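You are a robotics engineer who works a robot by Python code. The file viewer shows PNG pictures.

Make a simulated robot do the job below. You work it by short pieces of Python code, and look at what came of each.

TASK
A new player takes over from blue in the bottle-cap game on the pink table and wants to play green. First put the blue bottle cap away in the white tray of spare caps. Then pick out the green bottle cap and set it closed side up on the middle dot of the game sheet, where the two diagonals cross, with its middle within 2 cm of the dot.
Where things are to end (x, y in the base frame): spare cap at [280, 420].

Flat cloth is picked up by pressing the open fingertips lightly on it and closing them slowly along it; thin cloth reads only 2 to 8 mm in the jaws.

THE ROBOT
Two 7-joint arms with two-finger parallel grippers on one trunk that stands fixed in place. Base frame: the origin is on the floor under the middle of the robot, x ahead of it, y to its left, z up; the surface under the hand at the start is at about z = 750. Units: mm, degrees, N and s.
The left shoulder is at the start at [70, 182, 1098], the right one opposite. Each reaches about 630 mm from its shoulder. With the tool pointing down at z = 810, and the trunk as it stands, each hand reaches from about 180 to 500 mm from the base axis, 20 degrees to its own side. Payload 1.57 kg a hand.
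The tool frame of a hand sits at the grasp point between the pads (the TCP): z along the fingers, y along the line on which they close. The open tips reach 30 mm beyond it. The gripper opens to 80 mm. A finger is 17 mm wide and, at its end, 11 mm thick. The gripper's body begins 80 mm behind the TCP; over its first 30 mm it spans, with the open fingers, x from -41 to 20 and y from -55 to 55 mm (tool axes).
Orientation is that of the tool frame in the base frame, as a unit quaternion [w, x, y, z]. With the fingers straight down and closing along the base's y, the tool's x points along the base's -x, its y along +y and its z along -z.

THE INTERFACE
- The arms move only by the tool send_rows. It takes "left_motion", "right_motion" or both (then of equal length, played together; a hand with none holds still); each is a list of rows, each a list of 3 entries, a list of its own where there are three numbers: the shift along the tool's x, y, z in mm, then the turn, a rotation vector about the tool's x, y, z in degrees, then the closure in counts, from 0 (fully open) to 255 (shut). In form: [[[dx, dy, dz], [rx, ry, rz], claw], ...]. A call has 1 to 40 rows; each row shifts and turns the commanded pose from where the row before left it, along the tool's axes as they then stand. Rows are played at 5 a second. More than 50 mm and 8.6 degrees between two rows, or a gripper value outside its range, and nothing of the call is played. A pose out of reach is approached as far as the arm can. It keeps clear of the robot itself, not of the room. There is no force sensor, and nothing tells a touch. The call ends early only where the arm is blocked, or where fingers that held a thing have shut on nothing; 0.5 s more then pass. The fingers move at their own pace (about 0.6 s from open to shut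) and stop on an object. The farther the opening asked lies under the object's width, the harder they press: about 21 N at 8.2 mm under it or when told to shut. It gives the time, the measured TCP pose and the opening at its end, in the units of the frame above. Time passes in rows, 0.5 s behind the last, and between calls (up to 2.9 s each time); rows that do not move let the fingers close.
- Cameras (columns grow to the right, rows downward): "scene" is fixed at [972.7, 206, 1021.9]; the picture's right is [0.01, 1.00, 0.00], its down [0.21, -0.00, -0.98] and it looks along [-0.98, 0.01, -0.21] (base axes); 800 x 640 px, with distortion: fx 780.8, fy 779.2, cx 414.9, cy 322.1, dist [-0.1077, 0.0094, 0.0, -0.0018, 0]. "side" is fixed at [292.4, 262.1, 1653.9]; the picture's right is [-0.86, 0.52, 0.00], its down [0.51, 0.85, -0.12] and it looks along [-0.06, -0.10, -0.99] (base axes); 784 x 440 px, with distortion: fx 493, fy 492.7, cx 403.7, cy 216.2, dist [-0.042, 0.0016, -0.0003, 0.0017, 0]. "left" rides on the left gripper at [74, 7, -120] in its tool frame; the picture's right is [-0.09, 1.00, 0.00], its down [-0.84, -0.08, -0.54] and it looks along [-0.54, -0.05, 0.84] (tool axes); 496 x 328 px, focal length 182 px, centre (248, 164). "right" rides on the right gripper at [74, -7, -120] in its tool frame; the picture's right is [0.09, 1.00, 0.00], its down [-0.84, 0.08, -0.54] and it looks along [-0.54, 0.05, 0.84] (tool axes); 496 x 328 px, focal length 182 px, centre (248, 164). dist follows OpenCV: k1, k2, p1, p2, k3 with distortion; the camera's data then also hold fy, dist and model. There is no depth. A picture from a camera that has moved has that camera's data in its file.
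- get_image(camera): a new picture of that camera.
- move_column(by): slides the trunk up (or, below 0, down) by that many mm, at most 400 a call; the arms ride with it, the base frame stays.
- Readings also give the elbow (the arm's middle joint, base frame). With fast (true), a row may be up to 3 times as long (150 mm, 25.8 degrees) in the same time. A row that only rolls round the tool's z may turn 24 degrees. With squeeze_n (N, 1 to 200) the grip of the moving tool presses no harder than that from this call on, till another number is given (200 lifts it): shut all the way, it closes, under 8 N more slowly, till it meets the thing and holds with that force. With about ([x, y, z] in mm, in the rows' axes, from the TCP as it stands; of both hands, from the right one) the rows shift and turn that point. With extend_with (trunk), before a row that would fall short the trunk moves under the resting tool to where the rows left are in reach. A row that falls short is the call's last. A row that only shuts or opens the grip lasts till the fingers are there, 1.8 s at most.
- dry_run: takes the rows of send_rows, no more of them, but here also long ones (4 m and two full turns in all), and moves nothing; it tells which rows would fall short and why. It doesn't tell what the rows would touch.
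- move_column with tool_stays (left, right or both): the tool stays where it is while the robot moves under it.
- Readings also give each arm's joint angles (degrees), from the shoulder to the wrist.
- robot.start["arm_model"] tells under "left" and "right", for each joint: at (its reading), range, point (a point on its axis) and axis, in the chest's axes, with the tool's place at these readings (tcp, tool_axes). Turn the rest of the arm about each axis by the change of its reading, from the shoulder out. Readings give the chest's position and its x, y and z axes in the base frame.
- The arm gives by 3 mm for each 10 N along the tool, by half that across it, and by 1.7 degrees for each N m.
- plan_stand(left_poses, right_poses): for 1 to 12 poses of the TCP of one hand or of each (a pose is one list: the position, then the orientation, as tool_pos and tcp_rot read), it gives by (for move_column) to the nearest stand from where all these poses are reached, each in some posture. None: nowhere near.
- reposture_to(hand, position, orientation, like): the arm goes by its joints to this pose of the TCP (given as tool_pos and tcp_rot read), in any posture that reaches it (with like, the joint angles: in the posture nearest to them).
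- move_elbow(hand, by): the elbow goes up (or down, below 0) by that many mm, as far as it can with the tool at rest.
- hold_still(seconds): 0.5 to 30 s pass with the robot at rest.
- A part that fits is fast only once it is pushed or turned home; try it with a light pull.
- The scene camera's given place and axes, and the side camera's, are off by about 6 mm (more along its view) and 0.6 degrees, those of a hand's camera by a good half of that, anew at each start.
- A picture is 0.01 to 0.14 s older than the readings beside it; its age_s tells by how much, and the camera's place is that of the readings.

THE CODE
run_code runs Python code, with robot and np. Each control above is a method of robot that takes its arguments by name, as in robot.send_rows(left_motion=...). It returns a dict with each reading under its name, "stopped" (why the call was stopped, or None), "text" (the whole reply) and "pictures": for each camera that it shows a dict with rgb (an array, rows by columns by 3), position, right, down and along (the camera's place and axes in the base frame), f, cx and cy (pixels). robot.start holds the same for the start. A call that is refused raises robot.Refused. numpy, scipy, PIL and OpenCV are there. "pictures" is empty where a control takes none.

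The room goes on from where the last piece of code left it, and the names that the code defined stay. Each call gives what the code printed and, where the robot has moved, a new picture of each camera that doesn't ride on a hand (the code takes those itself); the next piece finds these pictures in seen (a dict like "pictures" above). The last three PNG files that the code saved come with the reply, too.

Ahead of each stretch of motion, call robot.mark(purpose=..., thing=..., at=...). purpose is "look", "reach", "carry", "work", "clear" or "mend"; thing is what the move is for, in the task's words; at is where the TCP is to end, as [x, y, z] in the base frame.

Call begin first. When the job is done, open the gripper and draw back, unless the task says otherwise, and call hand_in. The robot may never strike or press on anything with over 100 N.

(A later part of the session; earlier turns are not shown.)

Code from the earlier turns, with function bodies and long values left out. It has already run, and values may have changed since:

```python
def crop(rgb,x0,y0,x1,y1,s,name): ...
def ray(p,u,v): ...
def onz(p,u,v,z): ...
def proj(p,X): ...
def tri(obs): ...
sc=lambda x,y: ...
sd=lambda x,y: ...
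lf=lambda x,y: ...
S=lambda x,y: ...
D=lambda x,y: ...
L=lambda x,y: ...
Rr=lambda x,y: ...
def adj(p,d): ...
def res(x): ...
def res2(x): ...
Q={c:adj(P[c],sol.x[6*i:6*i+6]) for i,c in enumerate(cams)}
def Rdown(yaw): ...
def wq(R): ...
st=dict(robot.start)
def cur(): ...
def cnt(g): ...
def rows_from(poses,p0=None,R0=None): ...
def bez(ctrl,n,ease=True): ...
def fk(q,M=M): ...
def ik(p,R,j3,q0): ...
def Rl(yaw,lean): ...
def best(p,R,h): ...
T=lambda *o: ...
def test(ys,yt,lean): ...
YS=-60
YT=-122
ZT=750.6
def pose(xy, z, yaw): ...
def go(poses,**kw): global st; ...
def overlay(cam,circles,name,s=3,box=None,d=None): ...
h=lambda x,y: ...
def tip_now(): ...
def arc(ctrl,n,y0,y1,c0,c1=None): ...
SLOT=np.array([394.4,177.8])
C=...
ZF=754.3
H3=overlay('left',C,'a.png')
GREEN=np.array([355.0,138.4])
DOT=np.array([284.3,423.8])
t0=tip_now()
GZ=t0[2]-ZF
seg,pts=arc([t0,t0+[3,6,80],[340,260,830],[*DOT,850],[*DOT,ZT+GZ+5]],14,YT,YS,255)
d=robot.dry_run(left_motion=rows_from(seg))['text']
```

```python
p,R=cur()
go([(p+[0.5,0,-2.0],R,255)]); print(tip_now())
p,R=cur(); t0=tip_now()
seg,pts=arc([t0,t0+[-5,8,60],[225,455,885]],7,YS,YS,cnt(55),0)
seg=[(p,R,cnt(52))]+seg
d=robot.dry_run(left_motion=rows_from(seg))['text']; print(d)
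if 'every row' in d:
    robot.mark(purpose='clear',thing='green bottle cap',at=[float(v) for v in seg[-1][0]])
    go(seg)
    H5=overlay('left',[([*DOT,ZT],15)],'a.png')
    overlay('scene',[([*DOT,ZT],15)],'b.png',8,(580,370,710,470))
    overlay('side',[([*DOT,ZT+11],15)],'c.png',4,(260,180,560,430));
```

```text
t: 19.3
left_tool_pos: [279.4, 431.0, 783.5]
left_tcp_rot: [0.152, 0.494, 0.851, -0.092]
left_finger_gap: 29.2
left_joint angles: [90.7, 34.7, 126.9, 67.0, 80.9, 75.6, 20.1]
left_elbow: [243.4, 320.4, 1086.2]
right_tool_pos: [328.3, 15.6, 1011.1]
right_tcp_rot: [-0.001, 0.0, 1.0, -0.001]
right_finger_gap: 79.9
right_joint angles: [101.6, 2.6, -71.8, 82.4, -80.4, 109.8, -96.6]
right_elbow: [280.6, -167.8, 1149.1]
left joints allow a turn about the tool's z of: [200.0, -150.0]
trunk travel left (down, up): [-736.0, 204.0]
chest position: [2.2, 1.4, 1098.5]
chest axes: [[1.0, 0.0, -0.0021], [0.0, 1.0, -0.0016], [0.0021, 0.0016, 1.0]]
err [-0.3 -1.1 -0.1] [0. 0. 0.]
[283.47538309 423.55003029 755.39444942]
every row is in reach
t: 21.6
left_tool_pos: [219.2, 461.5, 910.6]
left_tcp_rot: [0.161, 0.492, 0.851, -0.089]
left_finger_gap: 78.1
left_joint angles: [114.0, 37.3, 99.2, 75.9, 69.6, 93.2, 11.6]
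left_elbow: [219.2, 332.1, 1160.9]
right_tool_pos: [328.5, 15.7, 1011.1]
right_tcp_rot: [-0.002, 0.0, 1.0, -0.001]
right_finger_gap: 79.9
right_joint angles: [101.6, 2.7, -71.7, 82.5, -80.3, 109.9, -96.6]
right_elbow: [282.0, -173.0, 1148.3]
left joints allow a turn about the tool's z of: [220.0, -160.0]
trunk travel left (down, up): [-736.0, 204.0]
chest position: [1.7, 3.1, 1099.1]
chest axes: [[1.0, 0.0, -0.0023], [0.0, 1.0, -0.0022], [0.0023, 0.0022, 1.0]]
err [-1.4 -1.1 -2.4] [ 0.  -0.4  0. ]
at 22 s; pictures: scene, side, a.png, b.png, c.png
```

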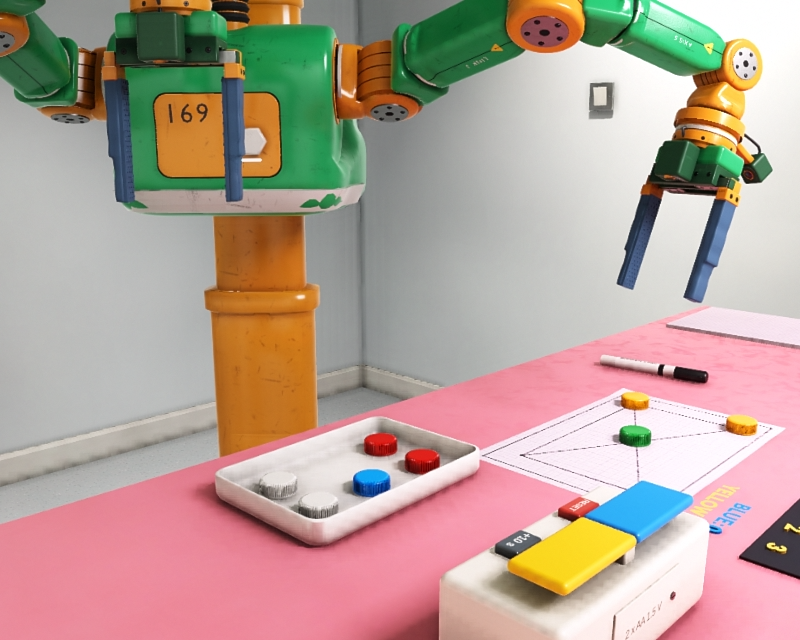

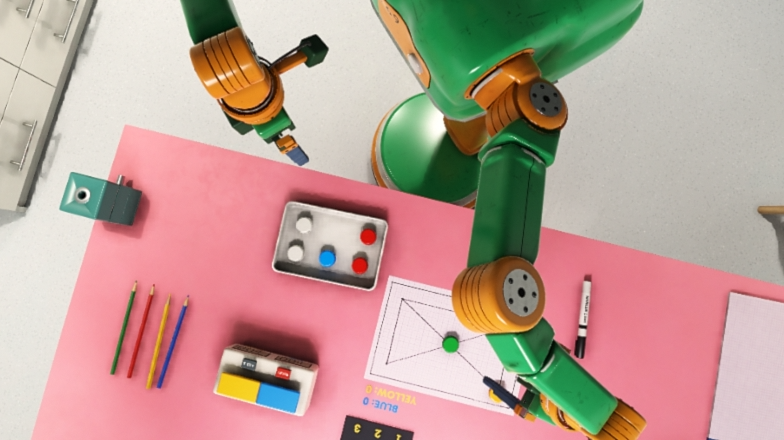

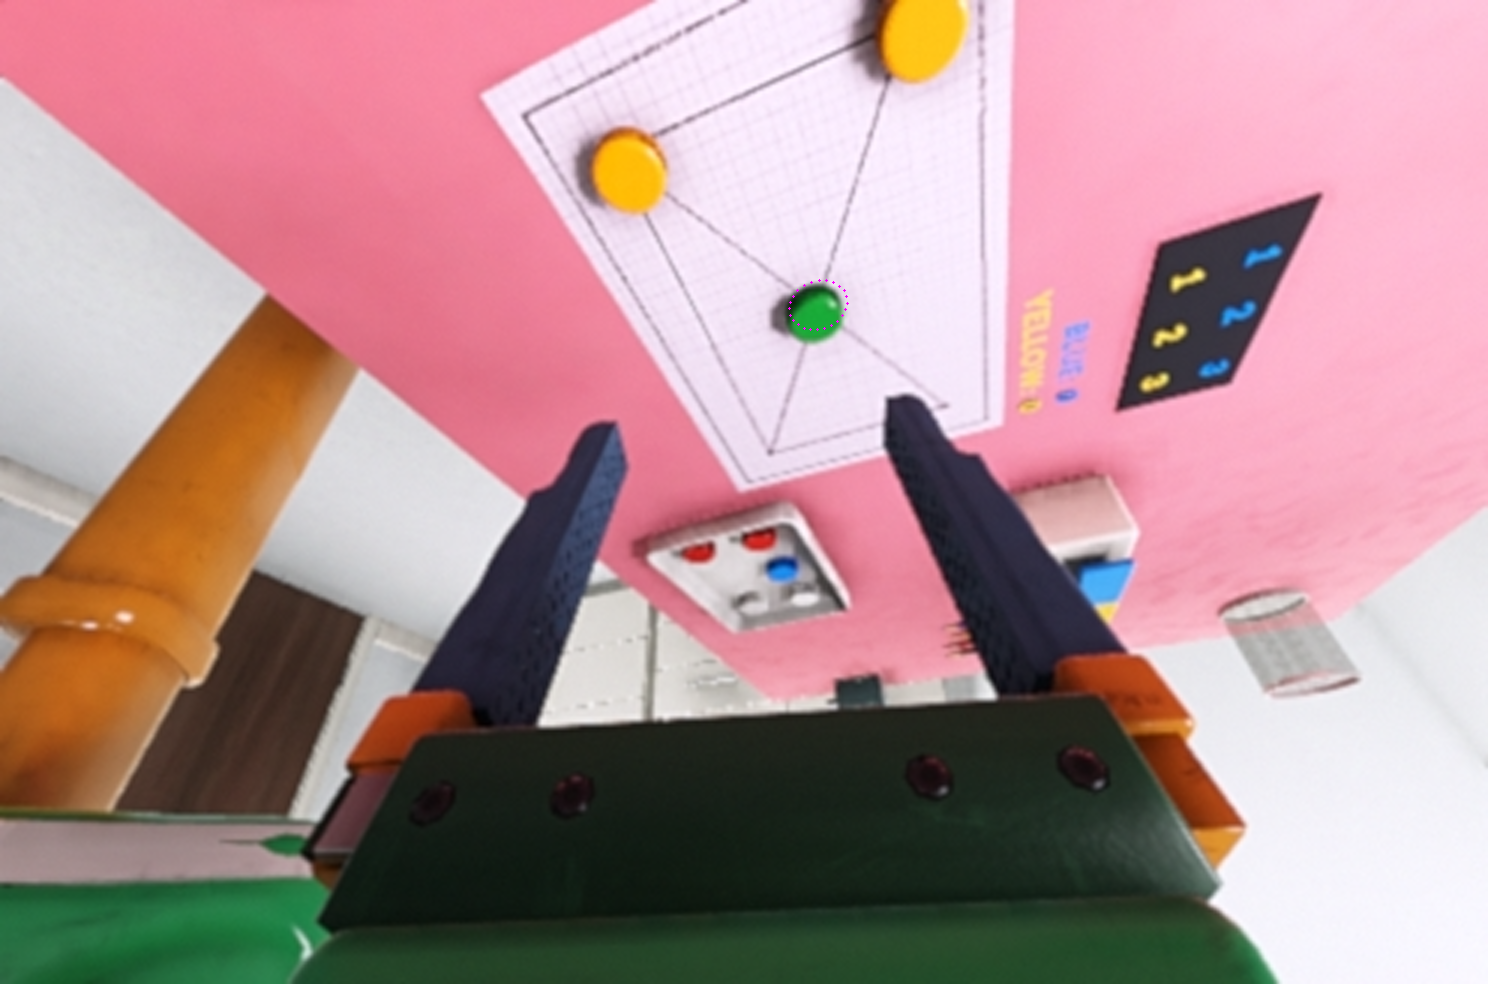

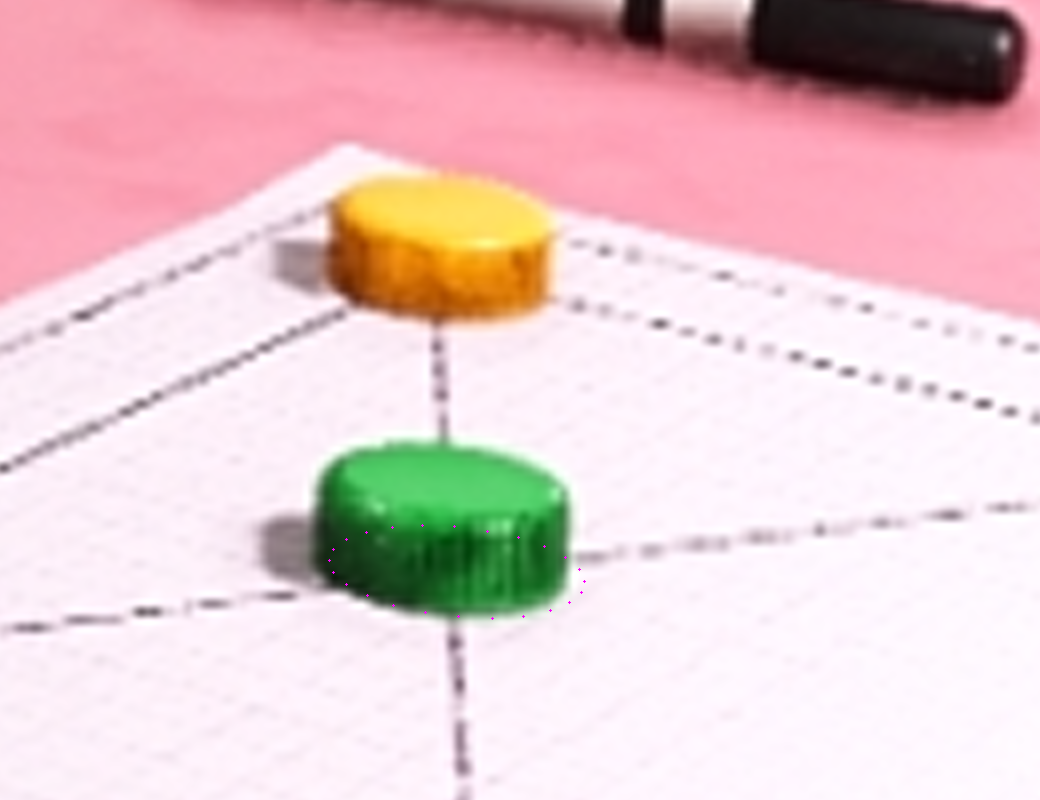

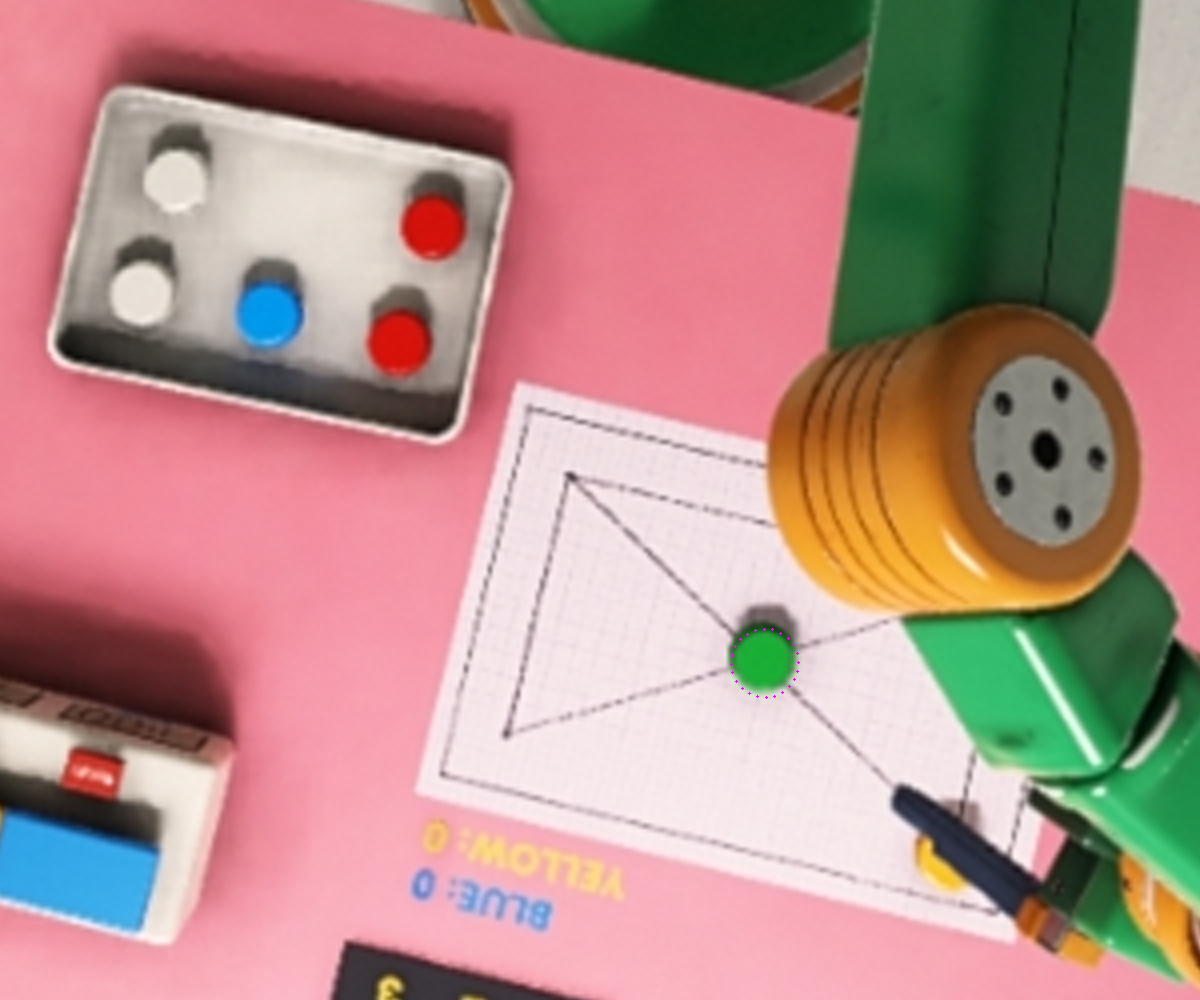

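Request:
hand_in()

```text
Handed in.
```

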